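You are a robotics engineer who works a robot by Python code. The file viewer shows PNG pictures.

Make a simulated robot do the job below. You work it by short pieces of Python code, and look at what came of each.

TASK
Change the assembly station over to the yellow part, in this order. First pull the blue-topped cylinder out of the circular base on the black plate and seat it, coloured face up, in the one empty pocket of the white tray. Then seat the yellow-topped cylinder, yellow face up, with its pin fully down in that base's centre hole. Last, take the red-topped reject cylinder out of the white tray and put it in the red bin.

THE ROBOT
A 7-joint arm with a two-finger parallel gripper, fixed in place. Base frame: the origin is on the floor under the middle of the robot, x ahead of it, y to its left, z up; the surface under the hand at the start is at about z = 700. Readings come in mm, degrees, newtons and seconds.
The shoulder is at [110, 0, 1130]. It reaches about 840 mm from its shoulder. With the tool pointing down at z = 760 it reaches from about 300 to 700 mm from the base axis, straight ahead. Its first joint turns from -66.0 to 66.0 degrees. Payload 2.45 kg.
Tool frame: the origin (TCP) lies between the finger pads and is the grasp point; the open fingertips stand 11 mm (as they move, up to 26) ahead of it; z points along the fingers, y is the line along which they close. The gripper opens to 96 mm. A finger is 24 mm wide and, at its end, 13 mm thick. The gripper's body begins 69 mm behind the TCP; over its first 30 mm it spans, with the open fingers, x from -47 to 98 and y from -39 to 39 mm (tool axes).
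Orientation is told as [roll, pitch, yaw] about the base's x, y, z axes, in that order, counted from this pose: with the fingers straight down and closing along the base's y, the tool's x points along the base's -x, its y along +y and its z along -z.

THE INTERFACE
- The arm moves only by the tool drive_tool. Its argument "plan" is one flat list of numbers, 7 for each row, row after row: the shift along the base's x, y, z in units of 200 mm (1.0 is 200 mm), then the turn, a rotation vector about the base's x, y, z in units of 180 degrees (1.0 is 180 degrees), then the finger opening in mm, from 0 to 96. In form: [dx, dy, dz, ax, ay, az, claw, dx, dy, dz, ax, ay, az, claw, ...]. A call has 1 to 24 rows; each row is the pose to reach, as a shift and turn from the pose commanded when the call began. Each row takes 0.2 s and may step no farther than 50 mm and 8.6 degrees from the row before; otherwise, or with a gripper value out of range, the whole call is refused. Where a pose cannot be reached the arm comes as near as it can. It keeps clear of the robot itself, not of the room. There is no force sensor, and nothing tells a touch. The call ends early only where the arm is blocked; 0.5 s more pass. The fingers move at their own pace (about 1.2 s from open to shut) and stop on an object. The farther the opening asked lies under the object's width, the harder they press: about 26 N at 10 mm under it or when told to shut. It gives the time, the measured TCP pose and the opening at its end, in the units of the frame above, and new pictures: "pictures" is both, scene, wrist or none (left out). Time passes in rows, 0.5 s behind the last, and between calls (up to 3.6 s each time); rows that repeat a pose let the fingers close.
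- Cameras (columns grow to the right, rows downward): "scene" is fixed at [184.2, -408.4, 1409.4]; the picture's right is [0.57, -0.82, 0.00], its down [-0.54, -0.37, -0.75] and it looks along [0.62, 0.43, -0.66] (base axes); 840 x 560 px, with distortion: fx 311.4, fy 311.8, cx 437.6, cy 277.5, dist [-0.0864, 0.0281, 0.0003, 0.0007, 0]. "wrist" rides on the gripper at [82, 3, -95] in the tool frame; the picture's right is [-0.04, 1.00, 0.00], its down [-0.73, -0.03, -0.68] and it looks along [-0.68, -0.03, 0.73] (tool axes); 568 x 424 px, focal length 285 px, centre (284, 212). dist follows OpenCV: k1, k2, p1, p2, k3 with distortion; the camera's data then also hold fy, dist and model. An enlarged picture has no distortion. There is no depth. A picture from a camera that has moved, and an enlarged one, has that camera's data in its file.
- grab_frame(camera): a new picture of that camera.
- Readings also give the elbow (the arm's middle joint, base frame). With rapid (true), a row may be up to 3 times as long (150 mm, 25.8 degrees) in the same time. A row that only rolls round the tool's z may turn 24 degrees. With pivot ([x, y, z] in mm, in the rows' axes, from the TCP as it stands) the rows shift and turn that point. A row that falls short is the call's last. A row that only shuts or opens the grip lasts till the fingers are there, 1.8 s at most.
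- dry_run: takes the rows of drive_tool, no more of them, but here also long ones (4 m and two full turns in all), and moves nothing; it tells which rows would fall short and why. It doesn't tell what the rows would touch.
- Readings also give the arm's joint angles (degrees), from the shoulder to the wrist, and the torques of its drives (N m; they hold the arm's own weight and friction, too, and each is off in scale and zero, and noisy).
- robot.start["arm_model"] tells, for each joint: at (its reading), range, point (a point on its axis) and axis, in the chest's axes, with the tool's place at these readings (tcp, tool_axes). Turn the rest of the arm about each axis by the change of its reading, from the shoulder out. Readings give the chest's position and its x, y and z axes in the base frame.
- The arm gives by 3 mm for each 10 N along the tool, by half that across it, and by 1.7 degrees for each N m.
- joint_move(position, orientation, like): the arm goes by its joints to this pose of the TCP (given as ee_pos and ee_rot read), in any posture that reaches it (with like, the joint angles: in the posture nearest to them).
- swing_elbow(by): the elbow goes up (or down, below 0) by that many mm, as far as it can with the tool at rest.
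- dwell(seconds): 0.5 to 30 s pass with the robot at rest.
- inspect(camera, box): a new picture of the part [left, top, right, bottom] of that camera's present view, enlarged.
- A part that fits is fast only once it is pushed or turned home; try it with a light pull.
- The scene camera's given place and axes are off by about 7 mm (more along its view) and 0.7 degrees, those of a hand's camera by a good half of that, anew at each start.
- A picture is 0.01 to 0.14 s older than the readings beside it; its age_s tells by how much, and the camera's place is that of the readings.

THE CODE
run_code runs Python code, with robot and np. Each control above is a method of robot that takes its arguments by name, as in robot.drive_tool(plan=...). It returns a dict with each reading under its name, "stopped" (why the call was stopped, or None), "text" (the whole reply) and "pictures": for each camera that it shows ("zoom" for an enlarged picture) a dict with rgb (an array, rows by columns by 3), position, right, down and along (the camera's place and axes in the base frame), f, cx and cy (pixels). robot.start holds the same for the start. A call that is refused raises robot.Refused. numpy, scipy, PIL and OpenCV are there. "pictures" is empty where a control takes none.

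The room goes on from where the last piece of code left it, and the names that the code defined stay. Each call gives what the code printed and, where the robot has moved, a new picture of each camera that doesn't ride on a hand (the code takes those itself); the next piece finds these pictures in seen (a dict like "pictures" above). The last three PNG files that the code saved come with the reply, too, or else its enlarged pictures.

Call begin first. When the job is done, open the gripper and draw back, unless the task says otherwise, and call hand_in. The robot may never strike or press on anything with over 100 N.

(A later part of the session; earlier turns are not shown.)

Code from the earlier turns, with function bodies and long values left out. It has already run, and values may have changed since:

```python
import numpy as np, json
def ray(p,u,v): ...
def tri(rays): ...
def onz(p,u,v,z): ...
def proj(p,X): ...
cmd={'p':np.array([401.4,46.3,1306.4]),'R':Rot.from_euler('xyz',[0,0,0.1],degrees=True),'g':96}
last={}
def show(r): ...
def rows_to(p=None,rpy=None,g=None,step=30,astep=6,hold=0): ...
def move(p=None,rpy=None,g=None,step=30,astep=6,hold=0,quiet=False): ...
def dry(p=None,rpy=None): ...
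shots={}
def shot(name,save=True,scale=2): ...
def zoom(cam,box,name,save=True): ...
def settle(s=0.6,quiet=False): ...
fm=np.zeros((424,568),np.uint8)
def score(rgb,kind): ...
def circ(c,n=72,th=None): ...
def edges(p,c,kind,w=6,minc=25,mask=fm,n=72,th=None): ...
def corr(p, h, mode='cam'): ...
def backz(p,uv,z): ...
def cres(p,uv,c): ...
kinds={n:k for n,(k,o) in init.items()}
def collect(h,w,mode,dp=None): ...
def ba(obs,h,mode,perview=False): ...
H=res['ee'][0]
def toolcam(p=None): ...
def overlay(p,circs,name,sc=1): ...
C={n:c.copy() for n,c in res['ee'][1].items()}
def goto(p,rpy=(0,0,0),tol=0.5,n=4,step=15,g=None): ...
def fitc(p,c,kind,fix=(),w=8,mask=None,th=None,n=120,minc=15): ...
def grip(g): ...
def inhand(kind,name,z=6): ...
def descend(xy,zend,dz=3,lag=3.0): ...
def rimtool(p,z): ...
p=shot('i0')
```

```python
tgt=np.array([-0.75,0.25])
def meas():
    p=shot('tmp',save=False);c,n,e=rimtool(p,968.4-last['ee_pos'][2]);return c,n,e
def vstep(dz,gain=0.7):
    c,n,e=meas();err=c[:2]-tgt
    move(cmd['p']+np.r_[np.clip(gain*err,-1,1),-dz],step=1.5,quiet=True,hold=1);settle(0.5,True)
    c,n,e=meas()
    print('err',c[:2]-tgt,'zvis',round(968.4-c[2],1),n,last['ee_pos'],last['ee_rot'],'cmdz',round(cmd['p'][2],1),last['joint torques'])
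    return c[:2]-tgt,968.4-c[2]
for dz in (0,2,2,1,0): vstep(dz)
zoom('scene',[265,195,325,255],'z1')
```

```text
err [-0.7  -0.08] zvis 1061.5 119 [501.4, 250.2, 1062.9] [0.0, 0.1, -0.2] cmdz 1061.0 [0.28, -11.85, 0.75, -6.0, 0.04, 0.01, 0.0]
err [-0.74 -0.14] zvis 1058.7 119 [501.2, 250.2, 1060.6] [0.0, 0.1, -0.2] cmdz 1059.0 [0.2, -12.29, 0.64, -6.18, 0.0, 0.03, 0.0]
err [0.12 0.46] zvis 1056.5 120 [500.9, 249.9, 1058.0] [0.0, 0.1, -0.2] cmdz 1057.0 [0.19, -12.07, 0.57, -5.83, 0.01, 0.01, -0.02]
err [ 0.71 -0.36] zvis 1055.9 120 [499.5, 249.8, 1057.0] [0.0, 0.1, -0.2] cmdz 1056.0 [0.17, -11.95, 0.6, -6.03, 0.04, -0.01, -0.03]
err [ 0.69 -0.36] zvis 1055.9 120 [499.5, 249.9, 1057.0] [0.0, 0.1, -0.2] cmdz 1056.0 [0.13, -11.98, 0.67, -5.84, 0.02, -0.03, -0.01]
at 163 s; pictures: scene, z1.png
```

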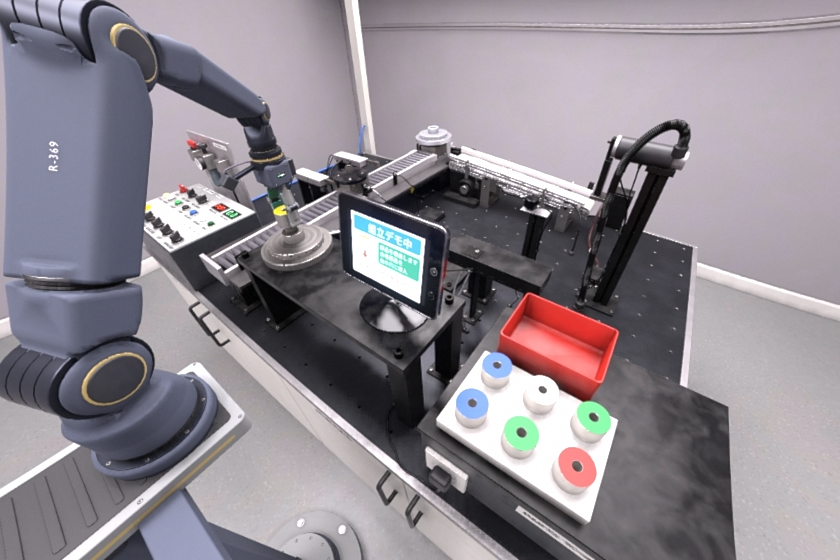

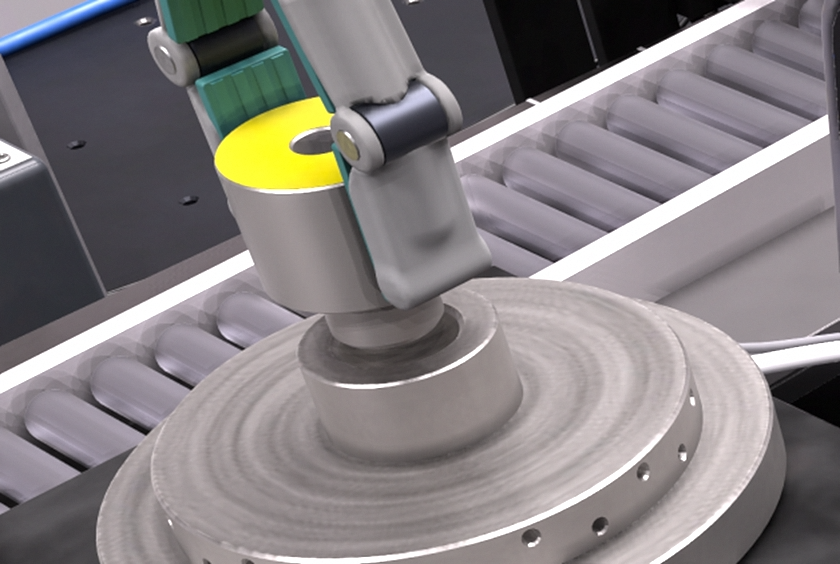

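```python
for i in range(8):
    e,z=vstep(1.5,0.3)
    if z-cmd['p'][2]>2.5: print('lag');break
inhand('yellow','g2z');zoom('scene',[265,195,325,255],'z1')
```

```text
err [-0.42 -0.11] zvis 1054.2 120 [501.6, 250.2, 1054.4] [0.0, 0.1, -0.2] cmdz 1054.5 [0.11, -12.05, 0.41, -5.91, 0.02, -0.01, -0.02]
err [-0.45 -0.13] zvis 1053.0 120 [500.8, 248.8, 1053.9] [0.0, 0.1, -0.2] cmdz 1053.0 [0.06, -12.19, 0.49, -5.95, 0.01, 0.01, -0.01]
err [0.05 0.12] zvis 1052.0 120 [501.5, 249.7, 1052.7] [0.0, 0.1, -0.2] cmdz 1051.5 [0.25, -11.95, 0.64, -5.93, 0.03, 0.0, -0.01]
err [-0.14  0.01] zvis 1050.4 120 [501.7, 250.9, 1051.1] [0.0, 0.1, -0.2] cmdz 1050.0 [0.25, -12.21, 0.58, -5.85, 0.02, 0.0, -0.02]
err [0.56 0.53] zvis 1048.6 120 [499.9, 249.9, 1049.2] [0.0, 0.1, -0.2] cmdz 1048.5 [0.33, -11.96, 0.57, -5.91, 0.01, -0.03, -0.04]
err [-0.28 -0.09] zvis 1047.1 120 [500.5, 250.2, 1046.8] [0.0, 0.1, -0.2] cmdz 1047.0 [0.21, -12.2, 0.51, -6.09, 0.02, 0.02, -0.02]
err [-0.27 -0.11] zvis 1045.5 120 [501.0, 249.4, 1046.8] [0.0, 0.1, -0.2] cmdz 1045.5 [0.16, -12.12, 0.62, -5.78, 0.02, -0.02, 0.02]
err [-0.38 -0.16] zvis 1044.1 120 [501.1, 249.6, 1045.3] [0.0, 0.1, -0.2] cmdz 1044.0 [0.31, -12.15, 0.71, -5.76, 0.0, -0.02, 0.01]
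in hand (array([-0.66,  0.18,  7.47, 24.6 ]), 120, 0.07940104148621664)
at 173 s; pictures: scene, g2z.png, z1.png
```

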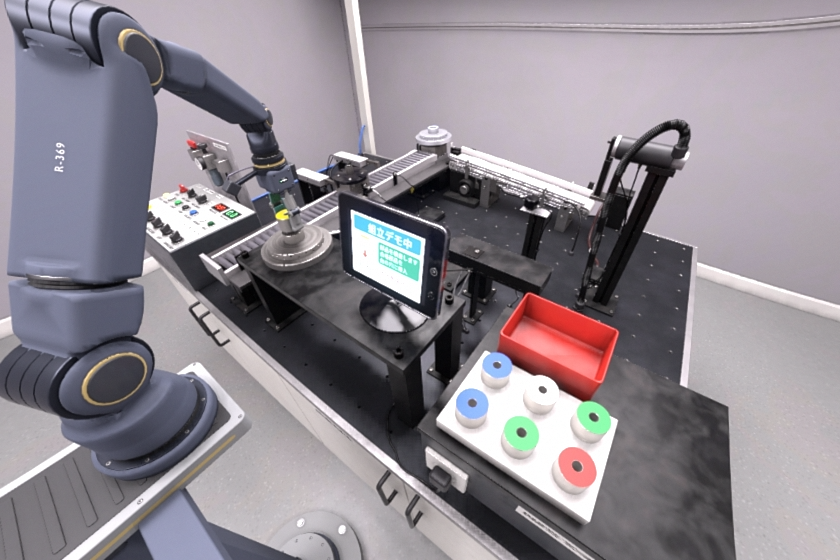

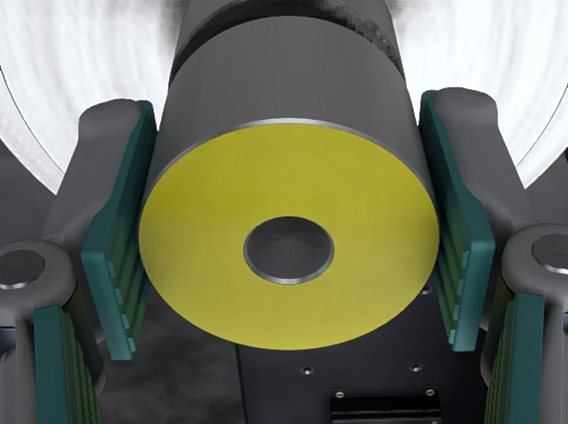

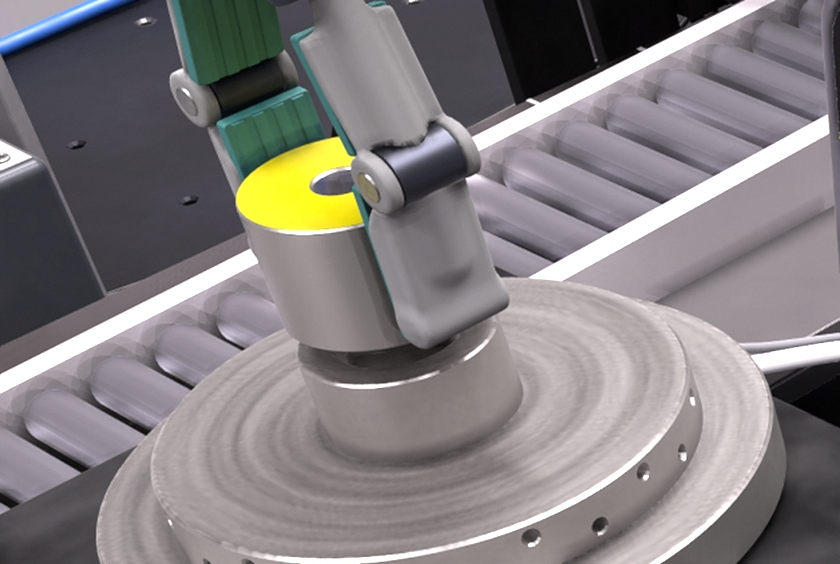

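```python
for i in range(10):
    e,z=vstep(1.5,0.2)
    if z-cmd['p'][2]>3.0: print('lag');break
inhand('yellow','g2z');zoom('scene',[265,195,325,255],'z1')
```

```text
err [-0.4  -0.24] zvis 1042.4 120 [501.2, 250.2, 1043.6] [0.0, 0.1, -0.2] cmdz 1042.5 [0.18, -12.23, 0.67, -5.94, 0.04, 0.02, -0.05]
err [ 0.14 -0.06] zvis 1041.3 120 [500.2, 250.4, 1043.0] [0.0, 0.1, -0.2] cmdz 1041.0 [0.26, -12.04, 0.46, -5.92, 0.02, -0.02, -0.02]
err [ 0.1  -0.13] zvis 1039.5 120 [501.7, 250.0, 1040.3] [0.0, 0.1, -0.2] cmdz 1039.5 [0.24, -12.09, 0.64, -5.9, 0.03, 0.0, -0.01]
err [ 0.05 -0.13] zvis 1038.9 120 [501.7, 250.0, 1039.7] [0.0, 0.1, -0.2] cmdz 1038.0 [0.18, -12.12, 0.28, -5.77, 0.01, 0.0, -0.02]
err [ 0.06 -0.18] zvis 1036.6 120 [501.0, 250.3, 1037.7] [0.0, 0.1, -0.2] cmdz 1036.5 [0.09, -12.17, 0.67, -5.84, 0.02, 0.01, -0.01]
err [ 0.05 -0.26] zvis 1035.5 120 [501.1, 250.5, 1036.3] [0.0, 0.1, -0.2] cmdz 1035.0 [0.32, -12.37, 0.64, -5.81, 0.02, 0.0, -0.02]
err [ 0.02 -0.27] zvis 1034.6 120 [501.3, 250.6, 1034.6] [0.0, 0.1, -0.2] cmdz 1033.5 [0.25, -11.75, 0.57, -5.57, 0.01, 0.04, 0.0]
err [-0.01 -0.31] zvis 1034.6 120 [501.3, 250.6, 1034.6] [0.0, 0.1, -0.2] cmdz 1032.0 [-0.32, -9.84, 0.38, -4.99, -0.07, 0.09, 0.07]
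err [-0.14 -0.26] zvis 1034.7 120 [501.1, 250.6, 1034.6] [-0.1, -0.1, -0.2] cmdz 1030.5 [-0.35, -8.03, -0.04, -3.21, 0.02, 0.53, 0.06]
lag
in hand (array([-0.49,  0.17,  7.36, 24.6 ]), 120, 0.12918874930890267)
at 184 s; pictures: scene, g2z.png, z1.png
```

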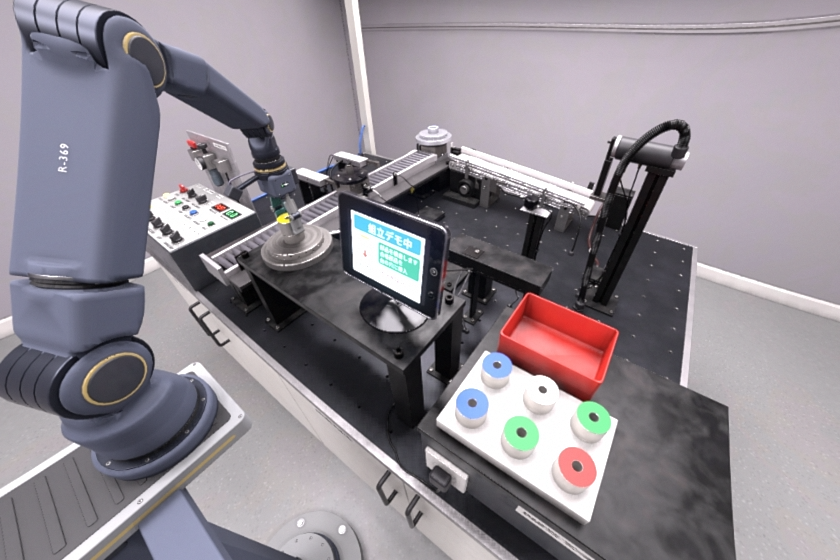

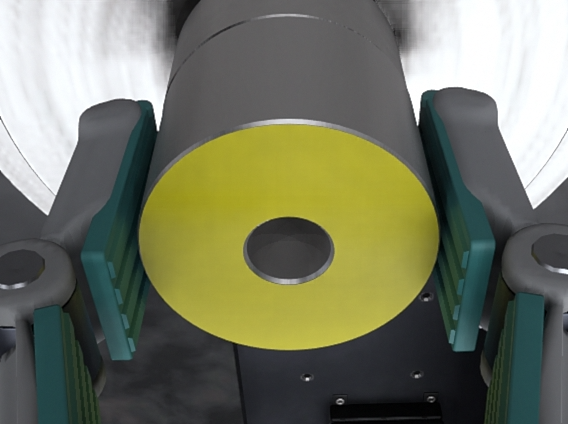

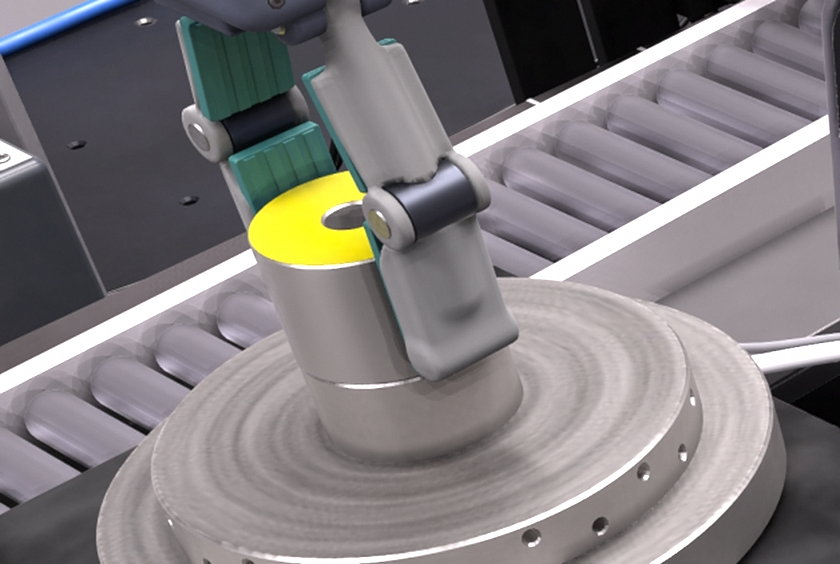

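```python
move(cmd['p']+[0,0,2.5],quiet=True);grip(70)
c=inhand('yellow','g1z');r_=meas();print('top above rim',c[2]-r_[0][2],'(blue was',6.69+66.84,')')
move(cmd['p']+[0,0,40],step=6);move((490,250,1120),step=15);settle()
shot('v0');zoom('scene',[260,195,335,275],'z1')
for n,o in {'nearL':{'t0':(398,268),'t1':(390,433),'t4':(357,595),'t5':(50,352),'p2':None},'nearR':{'t0':(626,261),'t1':(703,427),'t4':(699,587),'t5':(487,538)},'farL':{'t0':(428,396),'t1':(432,565),'t3':(32,370),'t5':(17,522)},'farR':{'t0':(623,390),'t1':(685,558),'t3':(336,560)},'floor farL':{'t0':(445,351),'t1':(449,492)},'floor farR':{'t0':(610,346),'t1':(663,486)}}.items():
    print(n,tri([ray(corr(shots[s],H,'ee'),q[0]/2,q[1]/2) for s,q in o.items() if q]))
```

```text
t 186.7 pos [500.6, 249.7, 1033.5] rot [-0.1, -0.1, -0.2] w 69.4 stopped None
in hand (array([-0.79,  0.87,  8.88, 24.6 ]), 120, 0.12091690883401049)
top above rim 73.56722228860913 (blue was 73.53 )
t 188.5 pos [501.4, 251.0, 1074.7] rot [-0.1, -0.1, -0.2] w 69.4 stopped None
t 189.7 pos [489.3, 249.6, 1122.1] rot [-0.1, -0.1, -0.2] w 69.4 stopped None
t 190.3 pos [489.5, 249.5, 1121.6] rot [-0.1, -0.1, -0.2] w 69.4 stopped None
nearL (array([ 531.59, -465.33,  971.12]), [0.4, 1.8, 2.4, 1.7])
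nearR (array([ 532.33, -291.25,  970.7 ]), [0.3, 0.9, 0.4, 0.9])
farL (array([ 660.54, -468.72,  969.42]), [0.9, 1.2, 1.0, 1.4])
farR (array([ 663.6 , -289.1 ,  966.72]), [0.6, 0.9, 0.5])
floor farL (array([ 654.61, -463.95,  907.91]), [1.5, 1.5])
floor farR (array([ 655.63, -297.76,  906.52]), [0.5, 0.5])
at 190 s; pictures: scene, g1z.png, v0.png, z1.png
```

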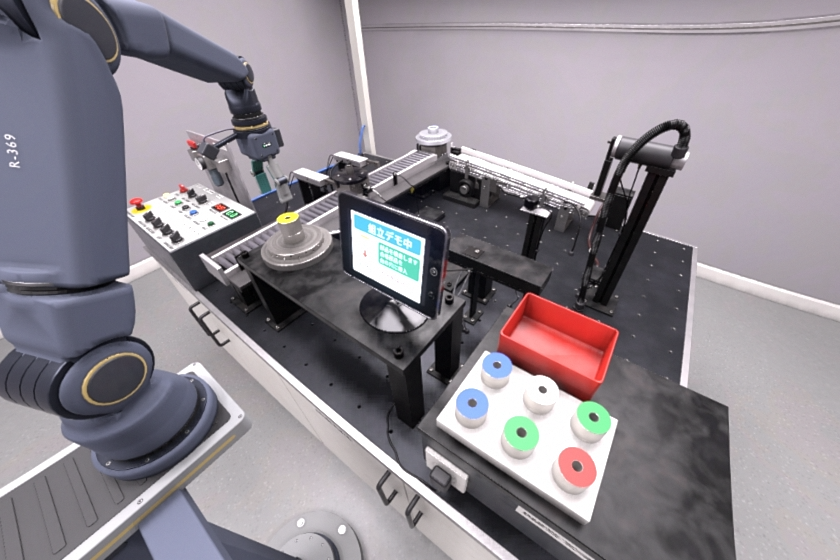

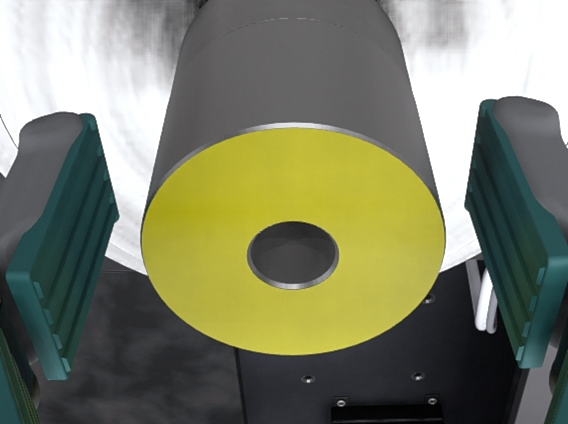

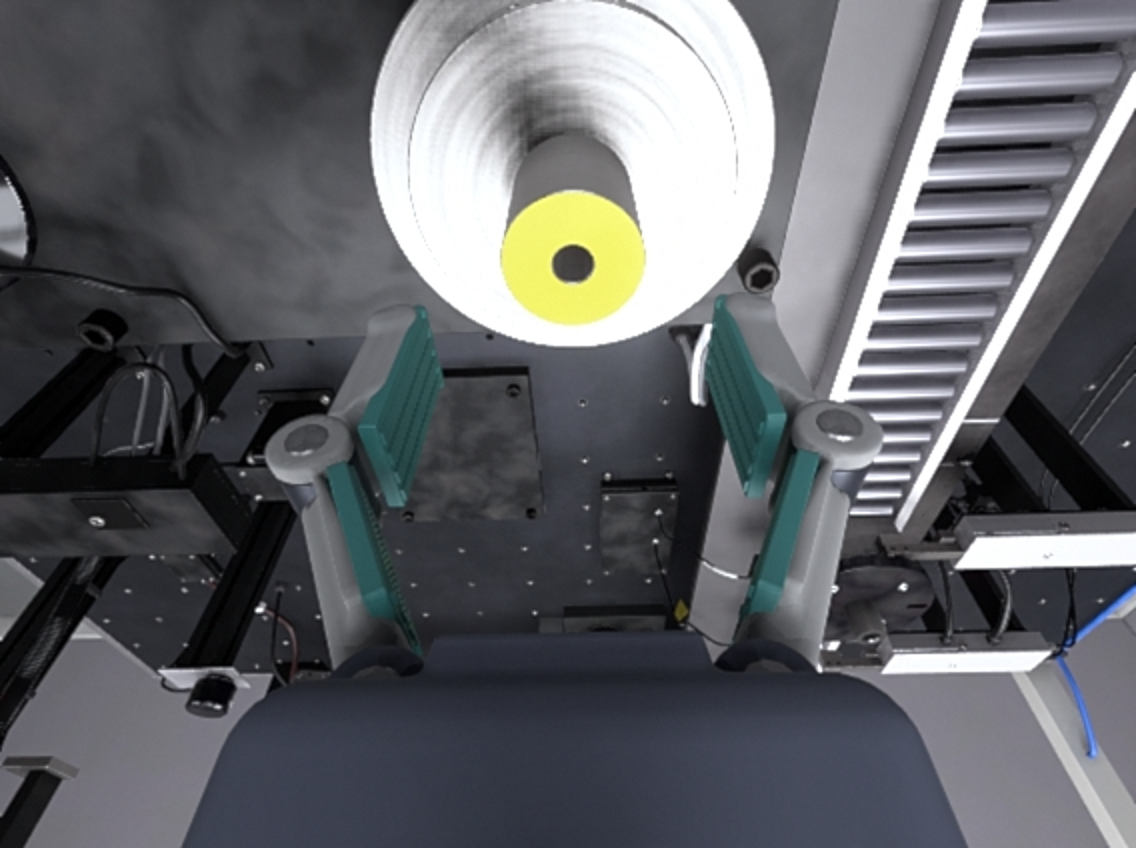

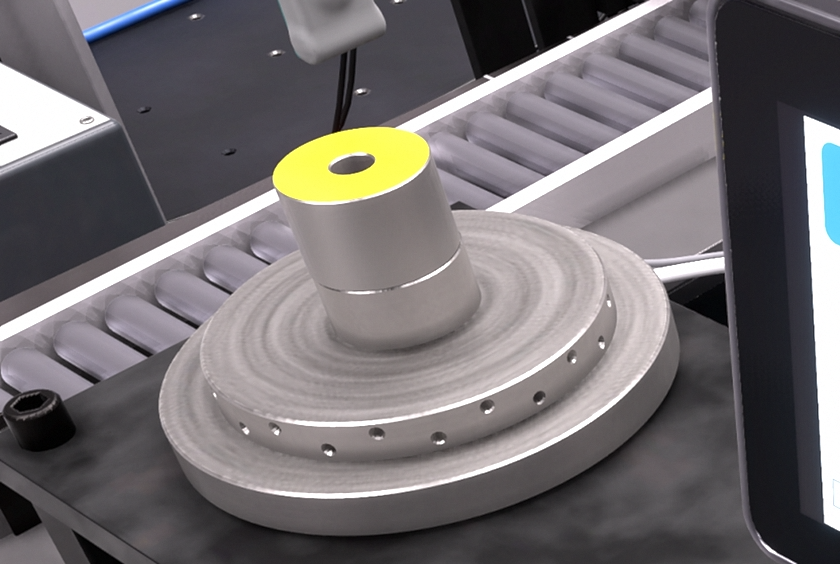

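```python
move((390,220,1260),g=64,step=25);move((380,-330,1260),step=25);move((395,-460,1080),step=25)
goto((400,-474.8,1000),tol=0.8,n=2)
p=shot('r0');pz=zoom('wrist',[214,70,354,210],'r0z');print(fitc(corr(pz,H,'ee'),C['red'],'red',fix=(3,),w=10))
for q in [(580,-372,1030),(580,-372,948),(585,-380,1025)]: dry(q)
print(last['elbow'],last['joint angles'])
```

```text
t 192.1 pos [390.1, 219.1, 1260.9] rot [0.2, -0.3, -0.2] w 63.6 stopped None
t 197.2 pos [379.8, -329.8, 1259.9] rot [0.2, -0.1, -0.2] w 63.6 stopped None
t 199.5 pos [394.9, -459.9, 1081.4] rot [0.1, -0.2, -0.2] w 63.6 stopped None
t 203.5 pos [399.3, -473.9, 1000.3] rot [0.1, -0.1, -0.2] w 63.6 stopped None
   cmd [ 400.99 -474.78  998.61]
(array([ 399.84, -473.98,  959.08,   24.56]), 120, 0.11812929986447401)
every row is in reach
every row is in reach
every row is in reach
[289.3, -210.4, 1301.7] [47.6, 53.8, -23.0, 60.9, 20.0, 68.8, -69.0]
at 204 s; pictures: scene, r0.png, r0z.png
```

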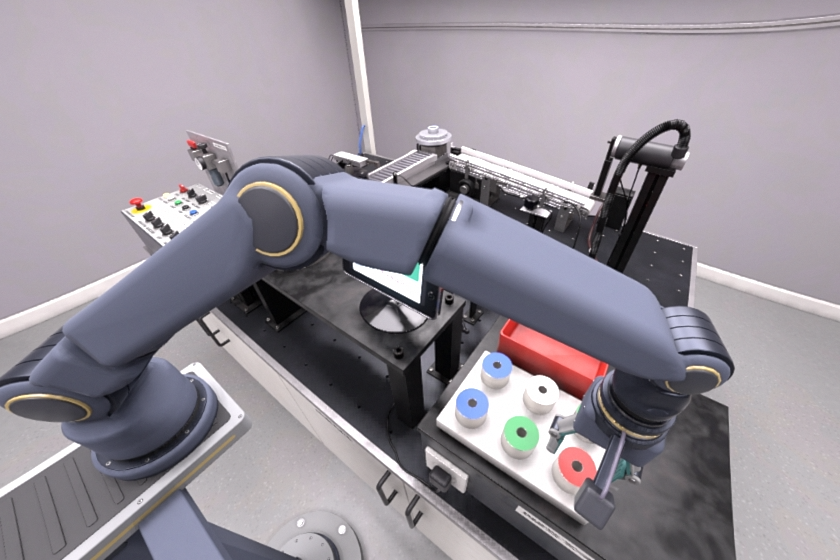

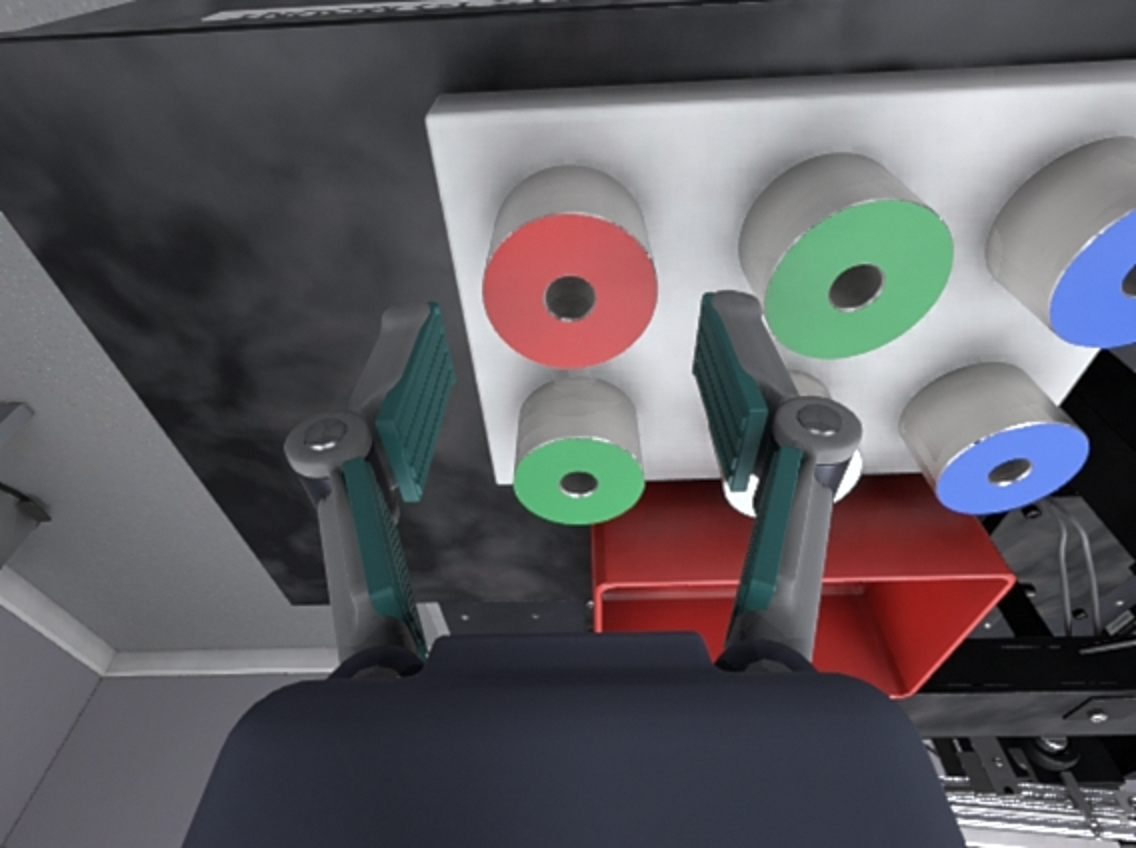

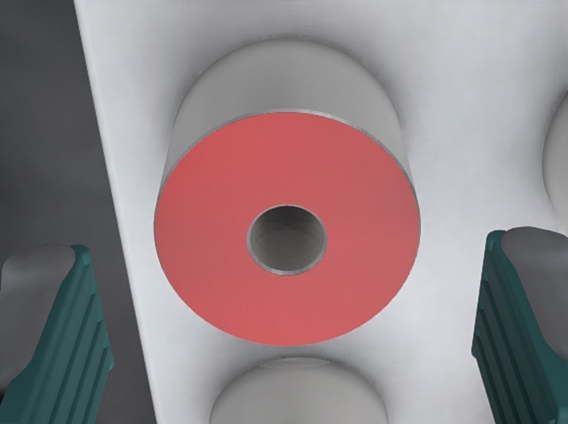

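```python
goto((400.3,-474.6,952.5),step=6,tol=0.8,n=2)
c=inhand('red','g1z')
if abs(c[1]-0.17)>0.6 or abs(c[0]+0.5)>1.5:
    move(cmd['p']+[c[0]+0.5,c[1]-0.17,0],hold=1);settle();c=inhand('red','g1z')
shot('r1')
```

```text
t 206.1 pos [400.3, -474.4, 952.3] rot [0.1, -0.1, -0.2] w 63.6 stopped None
   cmd [ 400.8  -474.59  951.8 ]
in hand (array([-0.19, -0.22,  5.87, 24.6 ]), 120, 0.2015472576439964)
at 206 s; pictures: scene, g1z.png, r1.png
```

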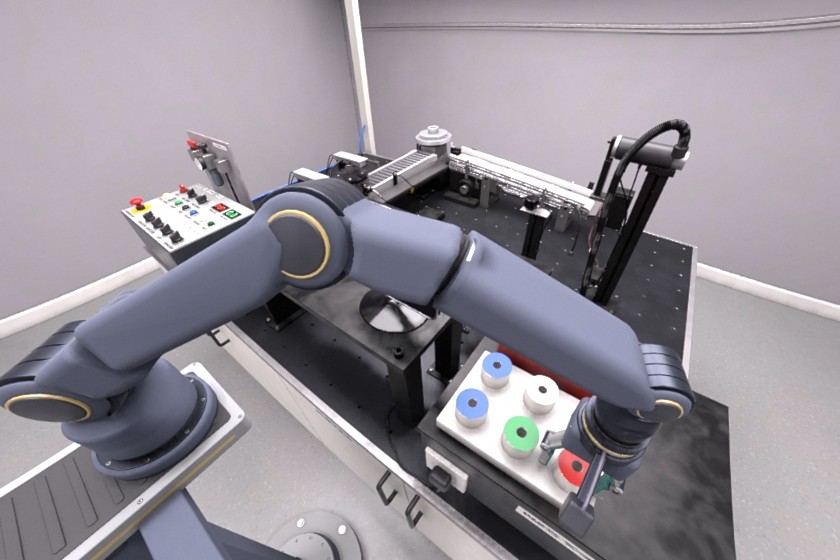

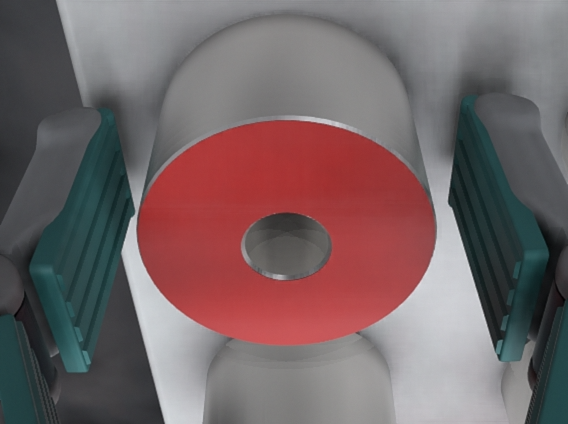

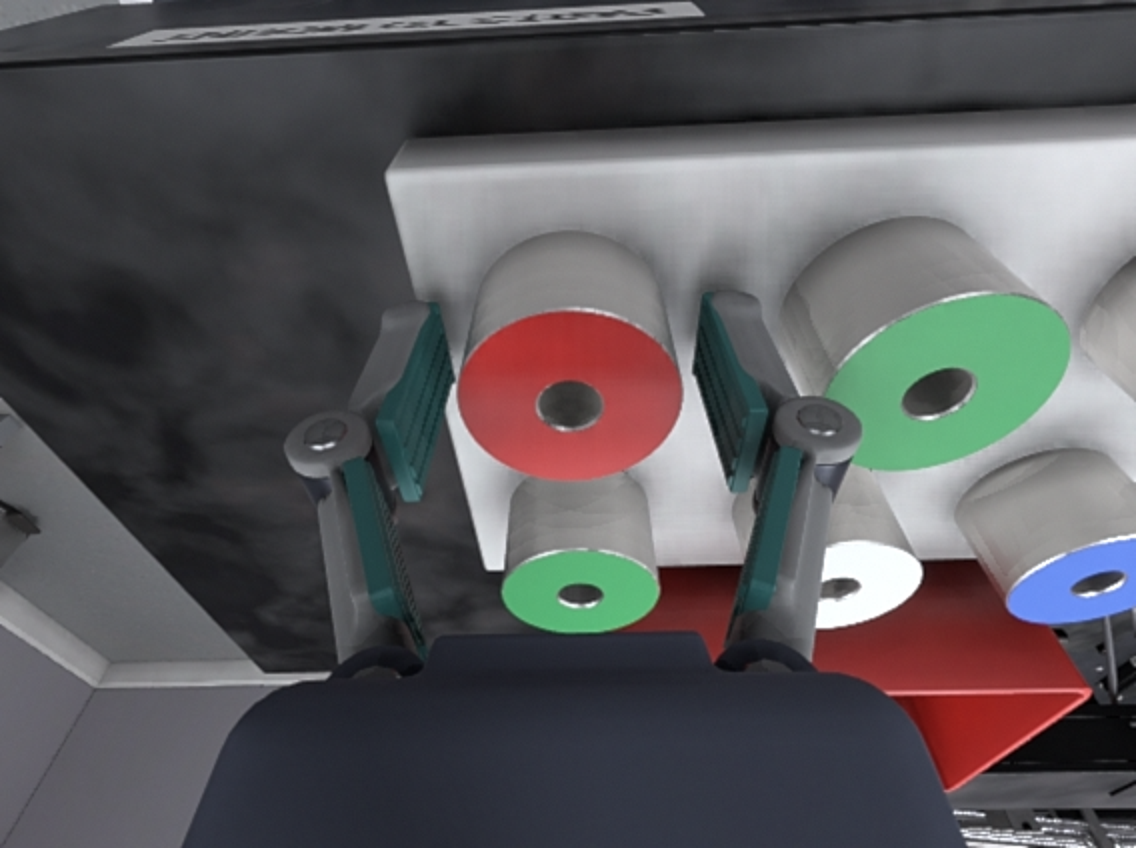

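```python
grip(36);inhand('red','g1z')
move(cmd['p']+[0,0,27],step=3);move((400,-474.6,1035),step=12);settle();inhand('red','g1z')
def armclear():
    el=np.array(last['elbow']);wr=np.array(last['ee_pos'])+[0,0,217];sh=np.array([110,0,1130.])
    pts=np.array([[x,y,z] for (x,z) in [(490,1168),(515,1168),(480,1085)] for y in np.linspace(-203,25,30)])
    def dseg(a,b):
        t=np.clip((pts-a)@(b-a)/((b-a)@(b-a)),0,1);return np.linalg.norm(pts-a-t[:,None]*(b-a),axis=1).min()
    print('elbow',el,'axis distance to monitor: upper',round(dseg(sh,el)),'fore',round(dseg(el,wr)))
armclear()
move((500,-430,1033),step=15);settle();armclear();shot('r2')
```

```text
t 208.0 pos [400.3, -474.5, 952.4] rot [0.1, -0.1, -0.2] w 49.4 stopped None
in hand (array([-0.26,  0.19,  5.81, 24.6 ]), 120, 0.2591112726775149)
t 210.3 pos [401.0, -474.9, 979.9] rot [0.1, -0.1, -0.2] w 49.4 stopped None
t 211.7 pos [400.0, -473.9, 1036.5] rot [0.1, -0.1, -0.2] w 49.4 stopped None
t 212.3 pos [400.0, -473.9, 1036.3] rot [0.1, -0.1, -0.2] w 49.4 stopped None
in hand (array([ 0.48,  0.58,  7.12, 24.6 ]), 10, 3.7223800708754906)
elbow [ 277.9 -205.1 1311.7] axis distance to monitor: upper 256 fore 230
t 214.1 pos [500.6, -429.2, 1032.4] rot [0.1, 0.0, -0.2] w 49.4 stopped None
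t 214.7 pos [500.3, -429.5, 1032.5] rot [0.1, -0.1, -0.2] w 49.4 stopped None
elbow [ 325.4 -183.9 1280.7] axis distance to monitor: upper 200 fore 159
at 215 s; pictures: scene, g1z.png, r2.png
```

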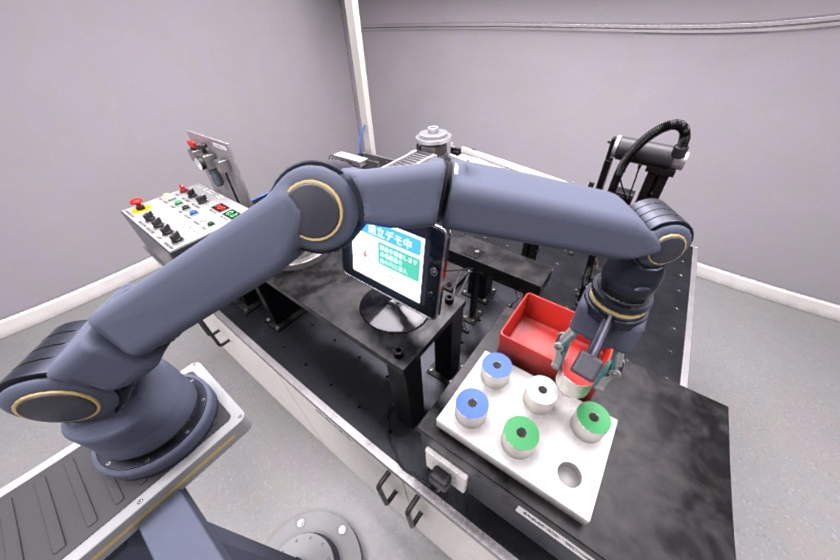

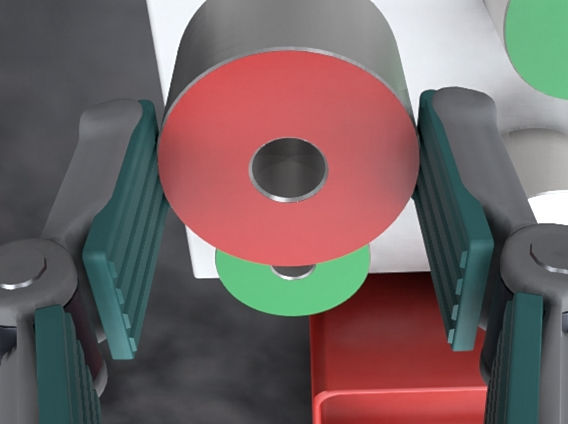

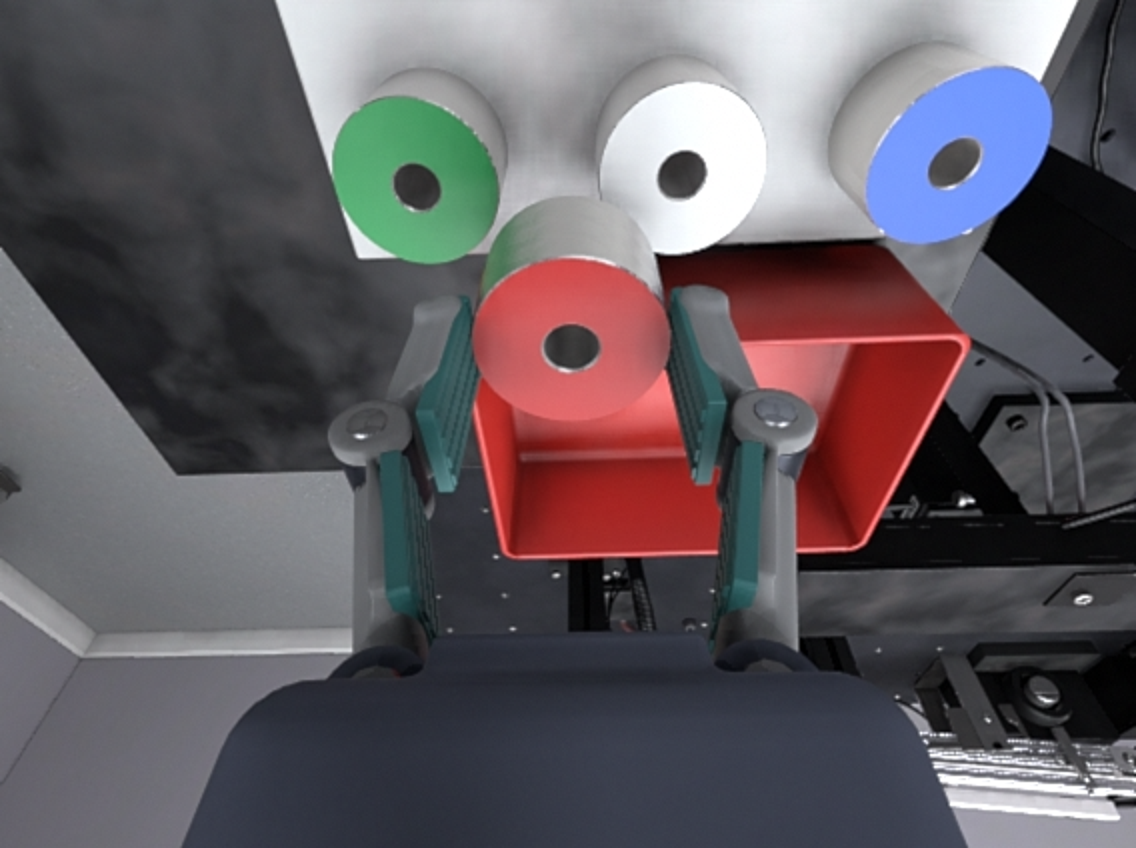

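```python
print('after lift',fitc(toolcam(shots['g1z']),[0,0,-11,24.6],'red',fix=(3,),w=20))
print('now r2',fitc(toolcam(shots['r2']),[0,0,-11,24.6],'red',fix=(3,),w=6,th=np.linspace(1.3,5,80)))
pz=zoom('wrist',[204,80,364,240],'g2z');print('now',fitc(toolcam(pz),[0,0,-11,24.6],'red',fix=(3,),w=16,th=np.linspace(1.3,5,80)))
print(last['joint torques'])
zoom('scene',[530,310,650,450],'z1');zoom('scene',[425,340,635,530],'z2')
```

```text
after lift (array([  0.32,   0.17, -16.8 ,  24.6 ]), 120, 0.19906876415543853)
now r2 (array([ -0.24,   0.18, -15.5 ,  24.6 ]), 80, 0.12246578249428461)
now (array([  0.14,   0.2 , -16.36,  24.6 ]), 80, 0.09811198652984679)
[0.13, -16.0, -1.31, -6.1, -0.02, 0.0, 0.0]
at 215 s; pictures: g2z.png, z1.png, z2.png
```

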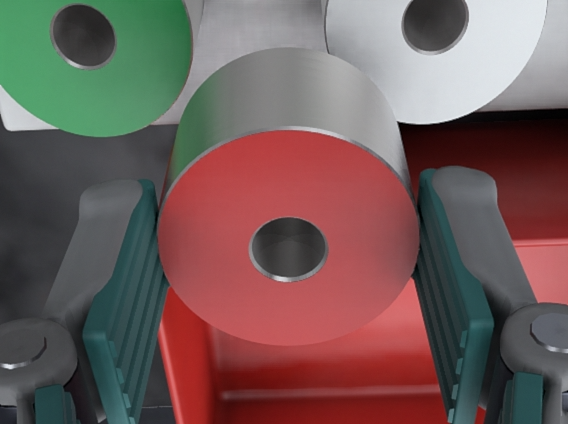

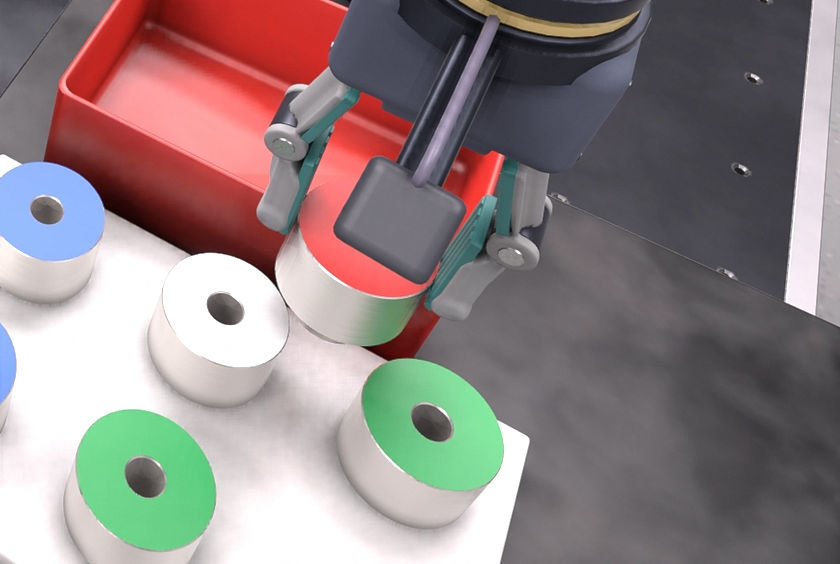

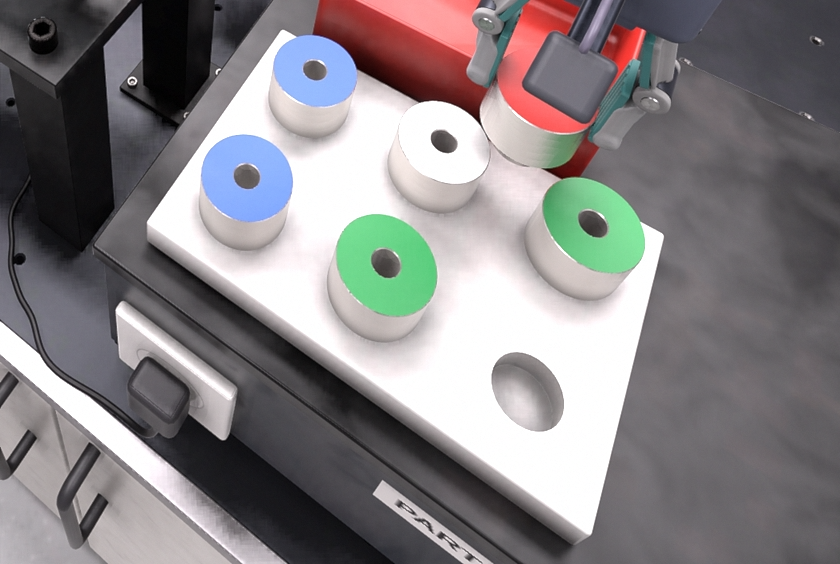

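```python
def redhand():
    pz=zoom('wrist',[204,80,364,240],'g2z');r=fitc(toolcam(pz),[0,0,-16.4,24.6],'red',fix=(3,),w=12,th=np.linspace(1.3,5,80));print('red in hand',r);return r[0]
dry((500,-430,1056));dry((560,-385,1056));dry((582,-375,1025))
move((500,-428,1056),step=4);settle();c=redhand();armclear()
if c[2]>-17.5:
    move((560,-385,1056),step=6);settle();c=redhand();armclear()
shot('r3');zoom('scene',[490,270,640,420],'z1')
```

```text
every row is in reach
every row is in reach
every row is in reach
t 216.3 pos [498.9, -428.1, 1057.8] rot [0.0, -0.1, -0.2] w 49.4 stopped None
t 216.9 pos [498.9, -427.9, 1057.5] rot [0.1, -0.1, -0.2] w 49.4 stopped None
red in hand (array([  0.13,   0.2 , -16.35,  24.6 ]), 80, 0.06729739460807996)
elbow [ 319.9 -187.  1284.8] axis distance to monitor: upper 206 fore 170
t 220.0 pos [560.9, -382.4, 1057.6] rot [0.1, -0.1, -0.2] w 49.4 stopped None
t 220.6 pos [560.7, -382.6, 1057.6] rot [0.1, -0.1, -0.2] w 49.4 stopped None
red in hand (array([  0.16,   0.2 , -16.39,  24.6 ]), 80, 0.09522841987068147)
elbow [ 348.5 -173.8 1265.5] axis distance to monitor: upper 172 fore 128
at 221 s; pictures: scene, g2z.png, r3.png, z1.png
```

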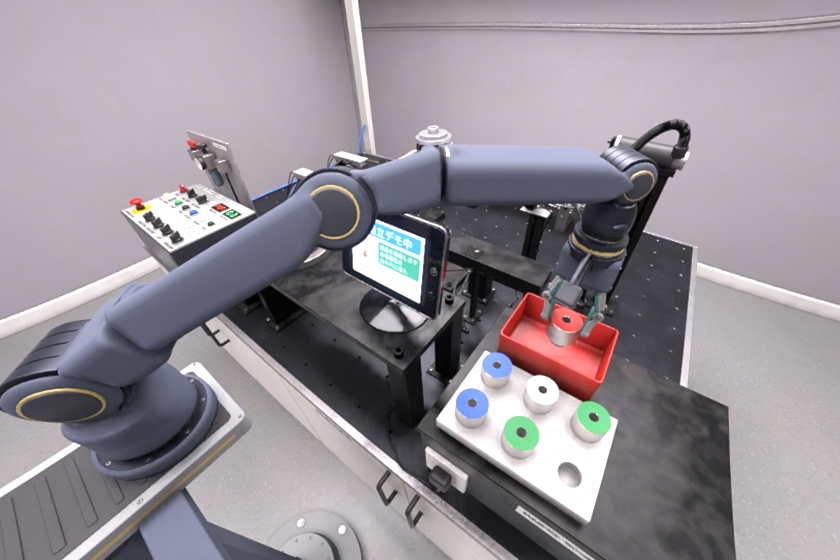

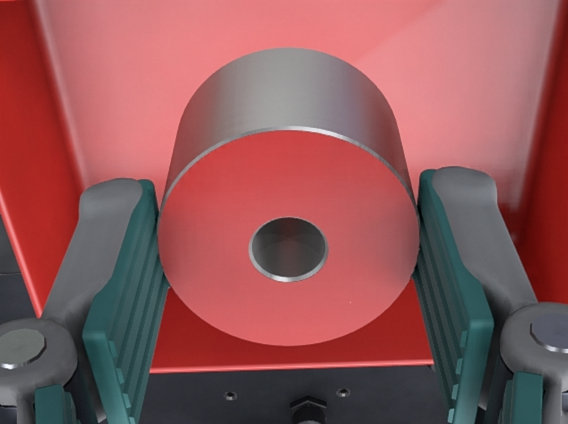

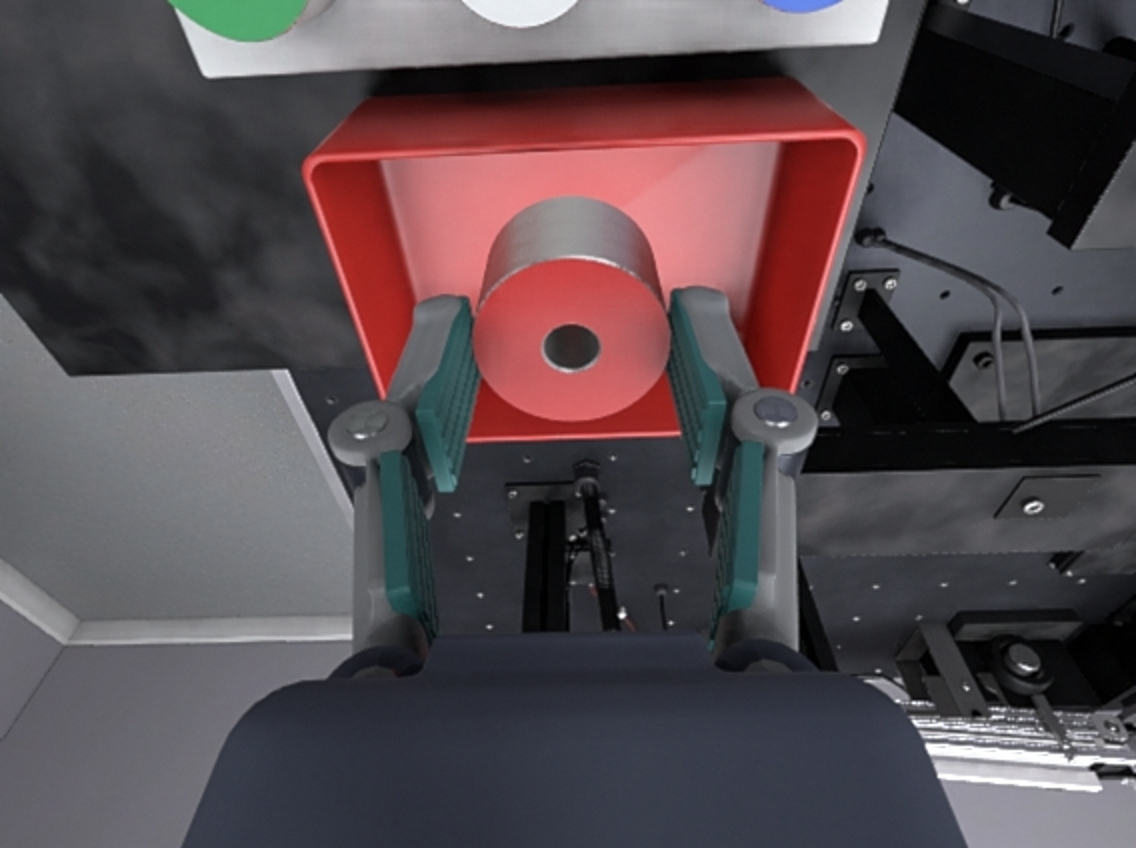

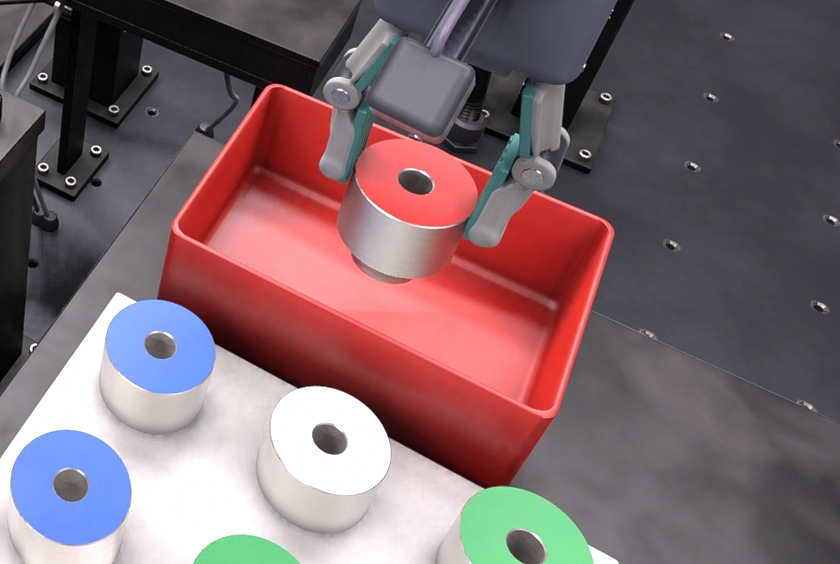

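```python
move((580,-381,1030),step=6);move((582,-381,990),step=6);settle();armclear();c=redhand()
z0=last['ee_pos'][2]-cmd['p'][2]
for i in range(14):
    move(cmd['p']+[0,0,-2],step=1.5,quiet=True);settle(0.5,True)
    pz=zoom('wrist',[204,80,364,240],'g2z');c=fitc(toolcam(pz),c,'red',fix=(3,),w=10,th=np.linspace(1.3,5,80))[0]
    print(last['ee_pos'],round(cmd['p'][2],1),c,last['joint torques'])
    if last['ee_pos'][2]-cmd['p'][2]>max(z0,1)+1.8 or c[2]>-15.2: print('contact');break
armclear();zoom('scene',[490,270,640,420],'z1')
```

```text
t 222.2 pos [579.1, -380.9, 1031.6] rot [0.1, -0.2, -0.2] w 49.4 stopped None
t 223.9 pos [582.1, -380.1, 990.3] rot [0.1, -0.1, -0.2] w 49.4 stopped None
t 224.5 pos [582.0, -380.1, 990.6] rot [0.1, -0.1, -0.2] w 49.4 stopped None
elbow [ 363.4 -175.8 1229.5] axis distance to monitor: upper 141 fore 85
red in hand (array([  0.18,   0.19, -16.41,  24.6 ]), 80, 0.08734952994910322)
[581.9, -380.8, 988.6] 988.0 [  0.2    0.19 -16.44  24.6 ] [0.07, -16.87, -0.89, -6.06, 0.0, -0.01, 0.0]
[580.5, -379.8, 986.2] 986.0 [  0.19   0.19 -16.42  24.6 ] [0.23, -17.04, -0.94, -6.18, -0.01, -0.01, -0.02]
[581.1, -380.1, 984.8] 984.0 [  0.19   0.19 -16.43  24.6 ] [0.2, -16.93, -1.1, -6.2, 0.01, 0.01, -0.03]
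[581.0, -380.2, 982.4] 982.0 [  0.19   0.19 -16.42  24.6 ] [0.14, -17.09, -1.1, -6.29, -0.01, -0.02, -0.01]
[581.2, -381.6, 980.0] 980.0 [  0.18   0.2  -16.4   24.6 ] [0.1, -16.99, -1.28, -6.21, -0.02, -0.01, -0.01]
[581.9, -380.9, 978.5] 978.0 [  0.19   0.19 -16.42  24.6 ] [0.2, -16.87, -1.02, -6.18, 0.0, -0.01, -0.02]
[582.4, -380.1, 977.5] 976.0 [  0.19   0.19 -16.41  24.6 ] [0.03, -16.86, -1.1, -6.16, -0.01, -0.03, -0.01]
[582.0, -380.9, 974.3] 974.0 [  0.19   0.19 -16.41  24.6 ] [0.32, -16.9, -0.91, -6.11, -0.02, 0.0, -0.02]
[580.5, -381.2, 974.2] 972.0 [  0.19   0.19 -16.41  24.6 ] [0.25, -16.75, -1.09, -6.25, -0.02, -0.03, 0.0]
[580.6, -381.2, 973.8] 970.0 [  0.2    0.19 -16.41  24.6 ] [0.08, -14.5, -0.92, -4.95, -0.03, -0.09, 0.0]
contact
elbow [ 365.  -177.8 1224.7] axis distance to monitor: upper 137 fore 81
at 236 s; pictures: scene, g2z.png, z1.png
```

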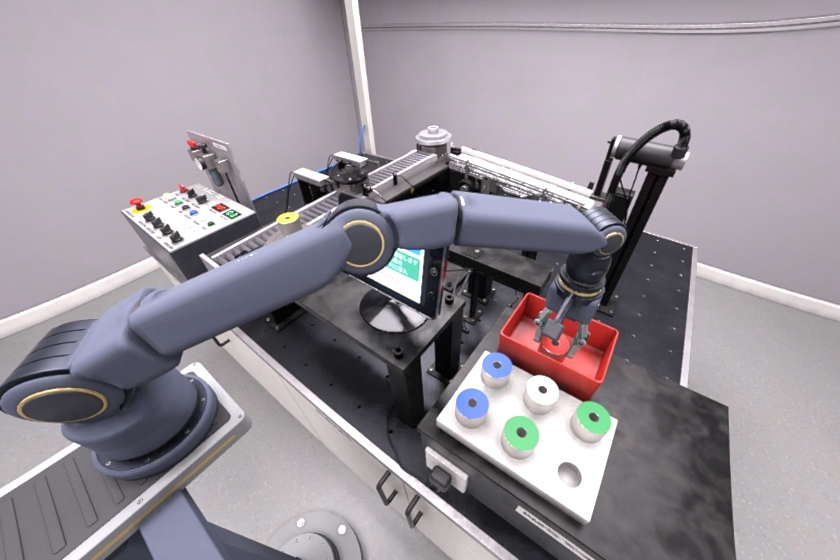

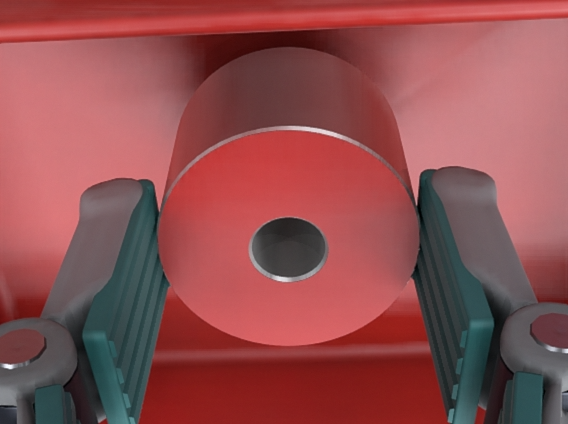

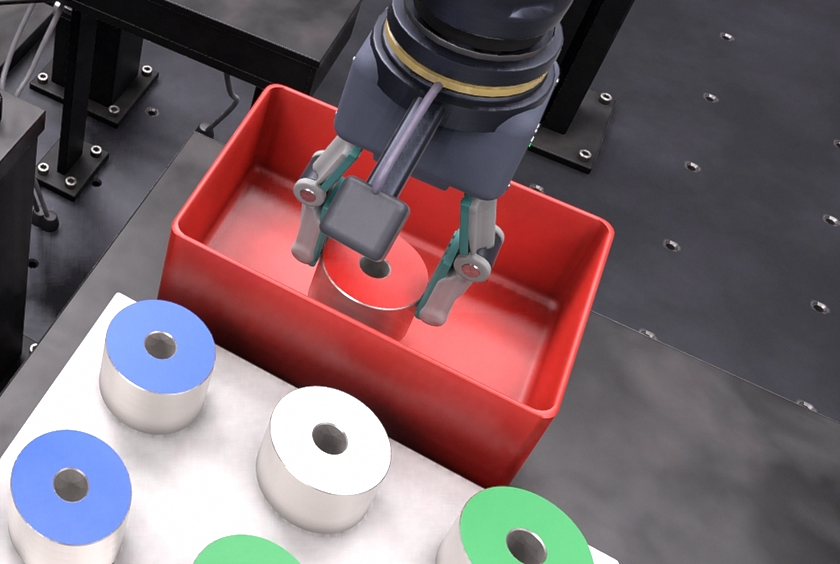

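```python
move(cmd['p']+[0,0,2],quiet=True);grip(68)
move((580,-381,1030),step=6);move((520,-390,1080),step=12);move((420,-380,1120),g=96,step=20);settle()
p=shot('f0');pc=corr(p,H,'ee')
for n,k,c in [('blue placed','blue',[400,-315,959,24.6])]+[(n,kinds[n],C[n]) for n in ('blueT','green1')]:
    print(n,fitc(pc,c,k,fix=(2,3),w=4,mask=fm))
zoom('scene',[425,280,645,530],'z2')
```

```text
t 238.5 pos [583.2, -382.0, 973.4] rot [0.1, -0.1, -0.2] w 67.9 stopped None
t 240.8 pos [578.2, -380.6, 1032.2] rot [0.1, -0.1, -0.2] w 67.9 stopped None
t 242.7 pos [520.1, -388.8, 1081.4] rot [0.1, -0.1, -0.2] w 67.9 stopped None
t 244.3 pos [418.5, -380.6, 1119.5] rot [0.1, -0.3, -0.2] w 96.0 stopped None
t 244.9 pos [419.0, -380.6, 1119.5] rot [0.1, -0.1, -0.2] w 96.0 stopped None
blue placed (array([ 397.82, -316.65,  959.  ,   24.6 ]), 120, 0.19865286779109417)
blueT (array([ 478.63, -316.68,  959.06,   24.81]), 120, 0.21940907714412963)
green1 (array([ 398.81, -396.34,  958.84,   24.45]), 120, 0.08127180771580424)
at 245 s; pictures: scene, f0.png, z2.png
```

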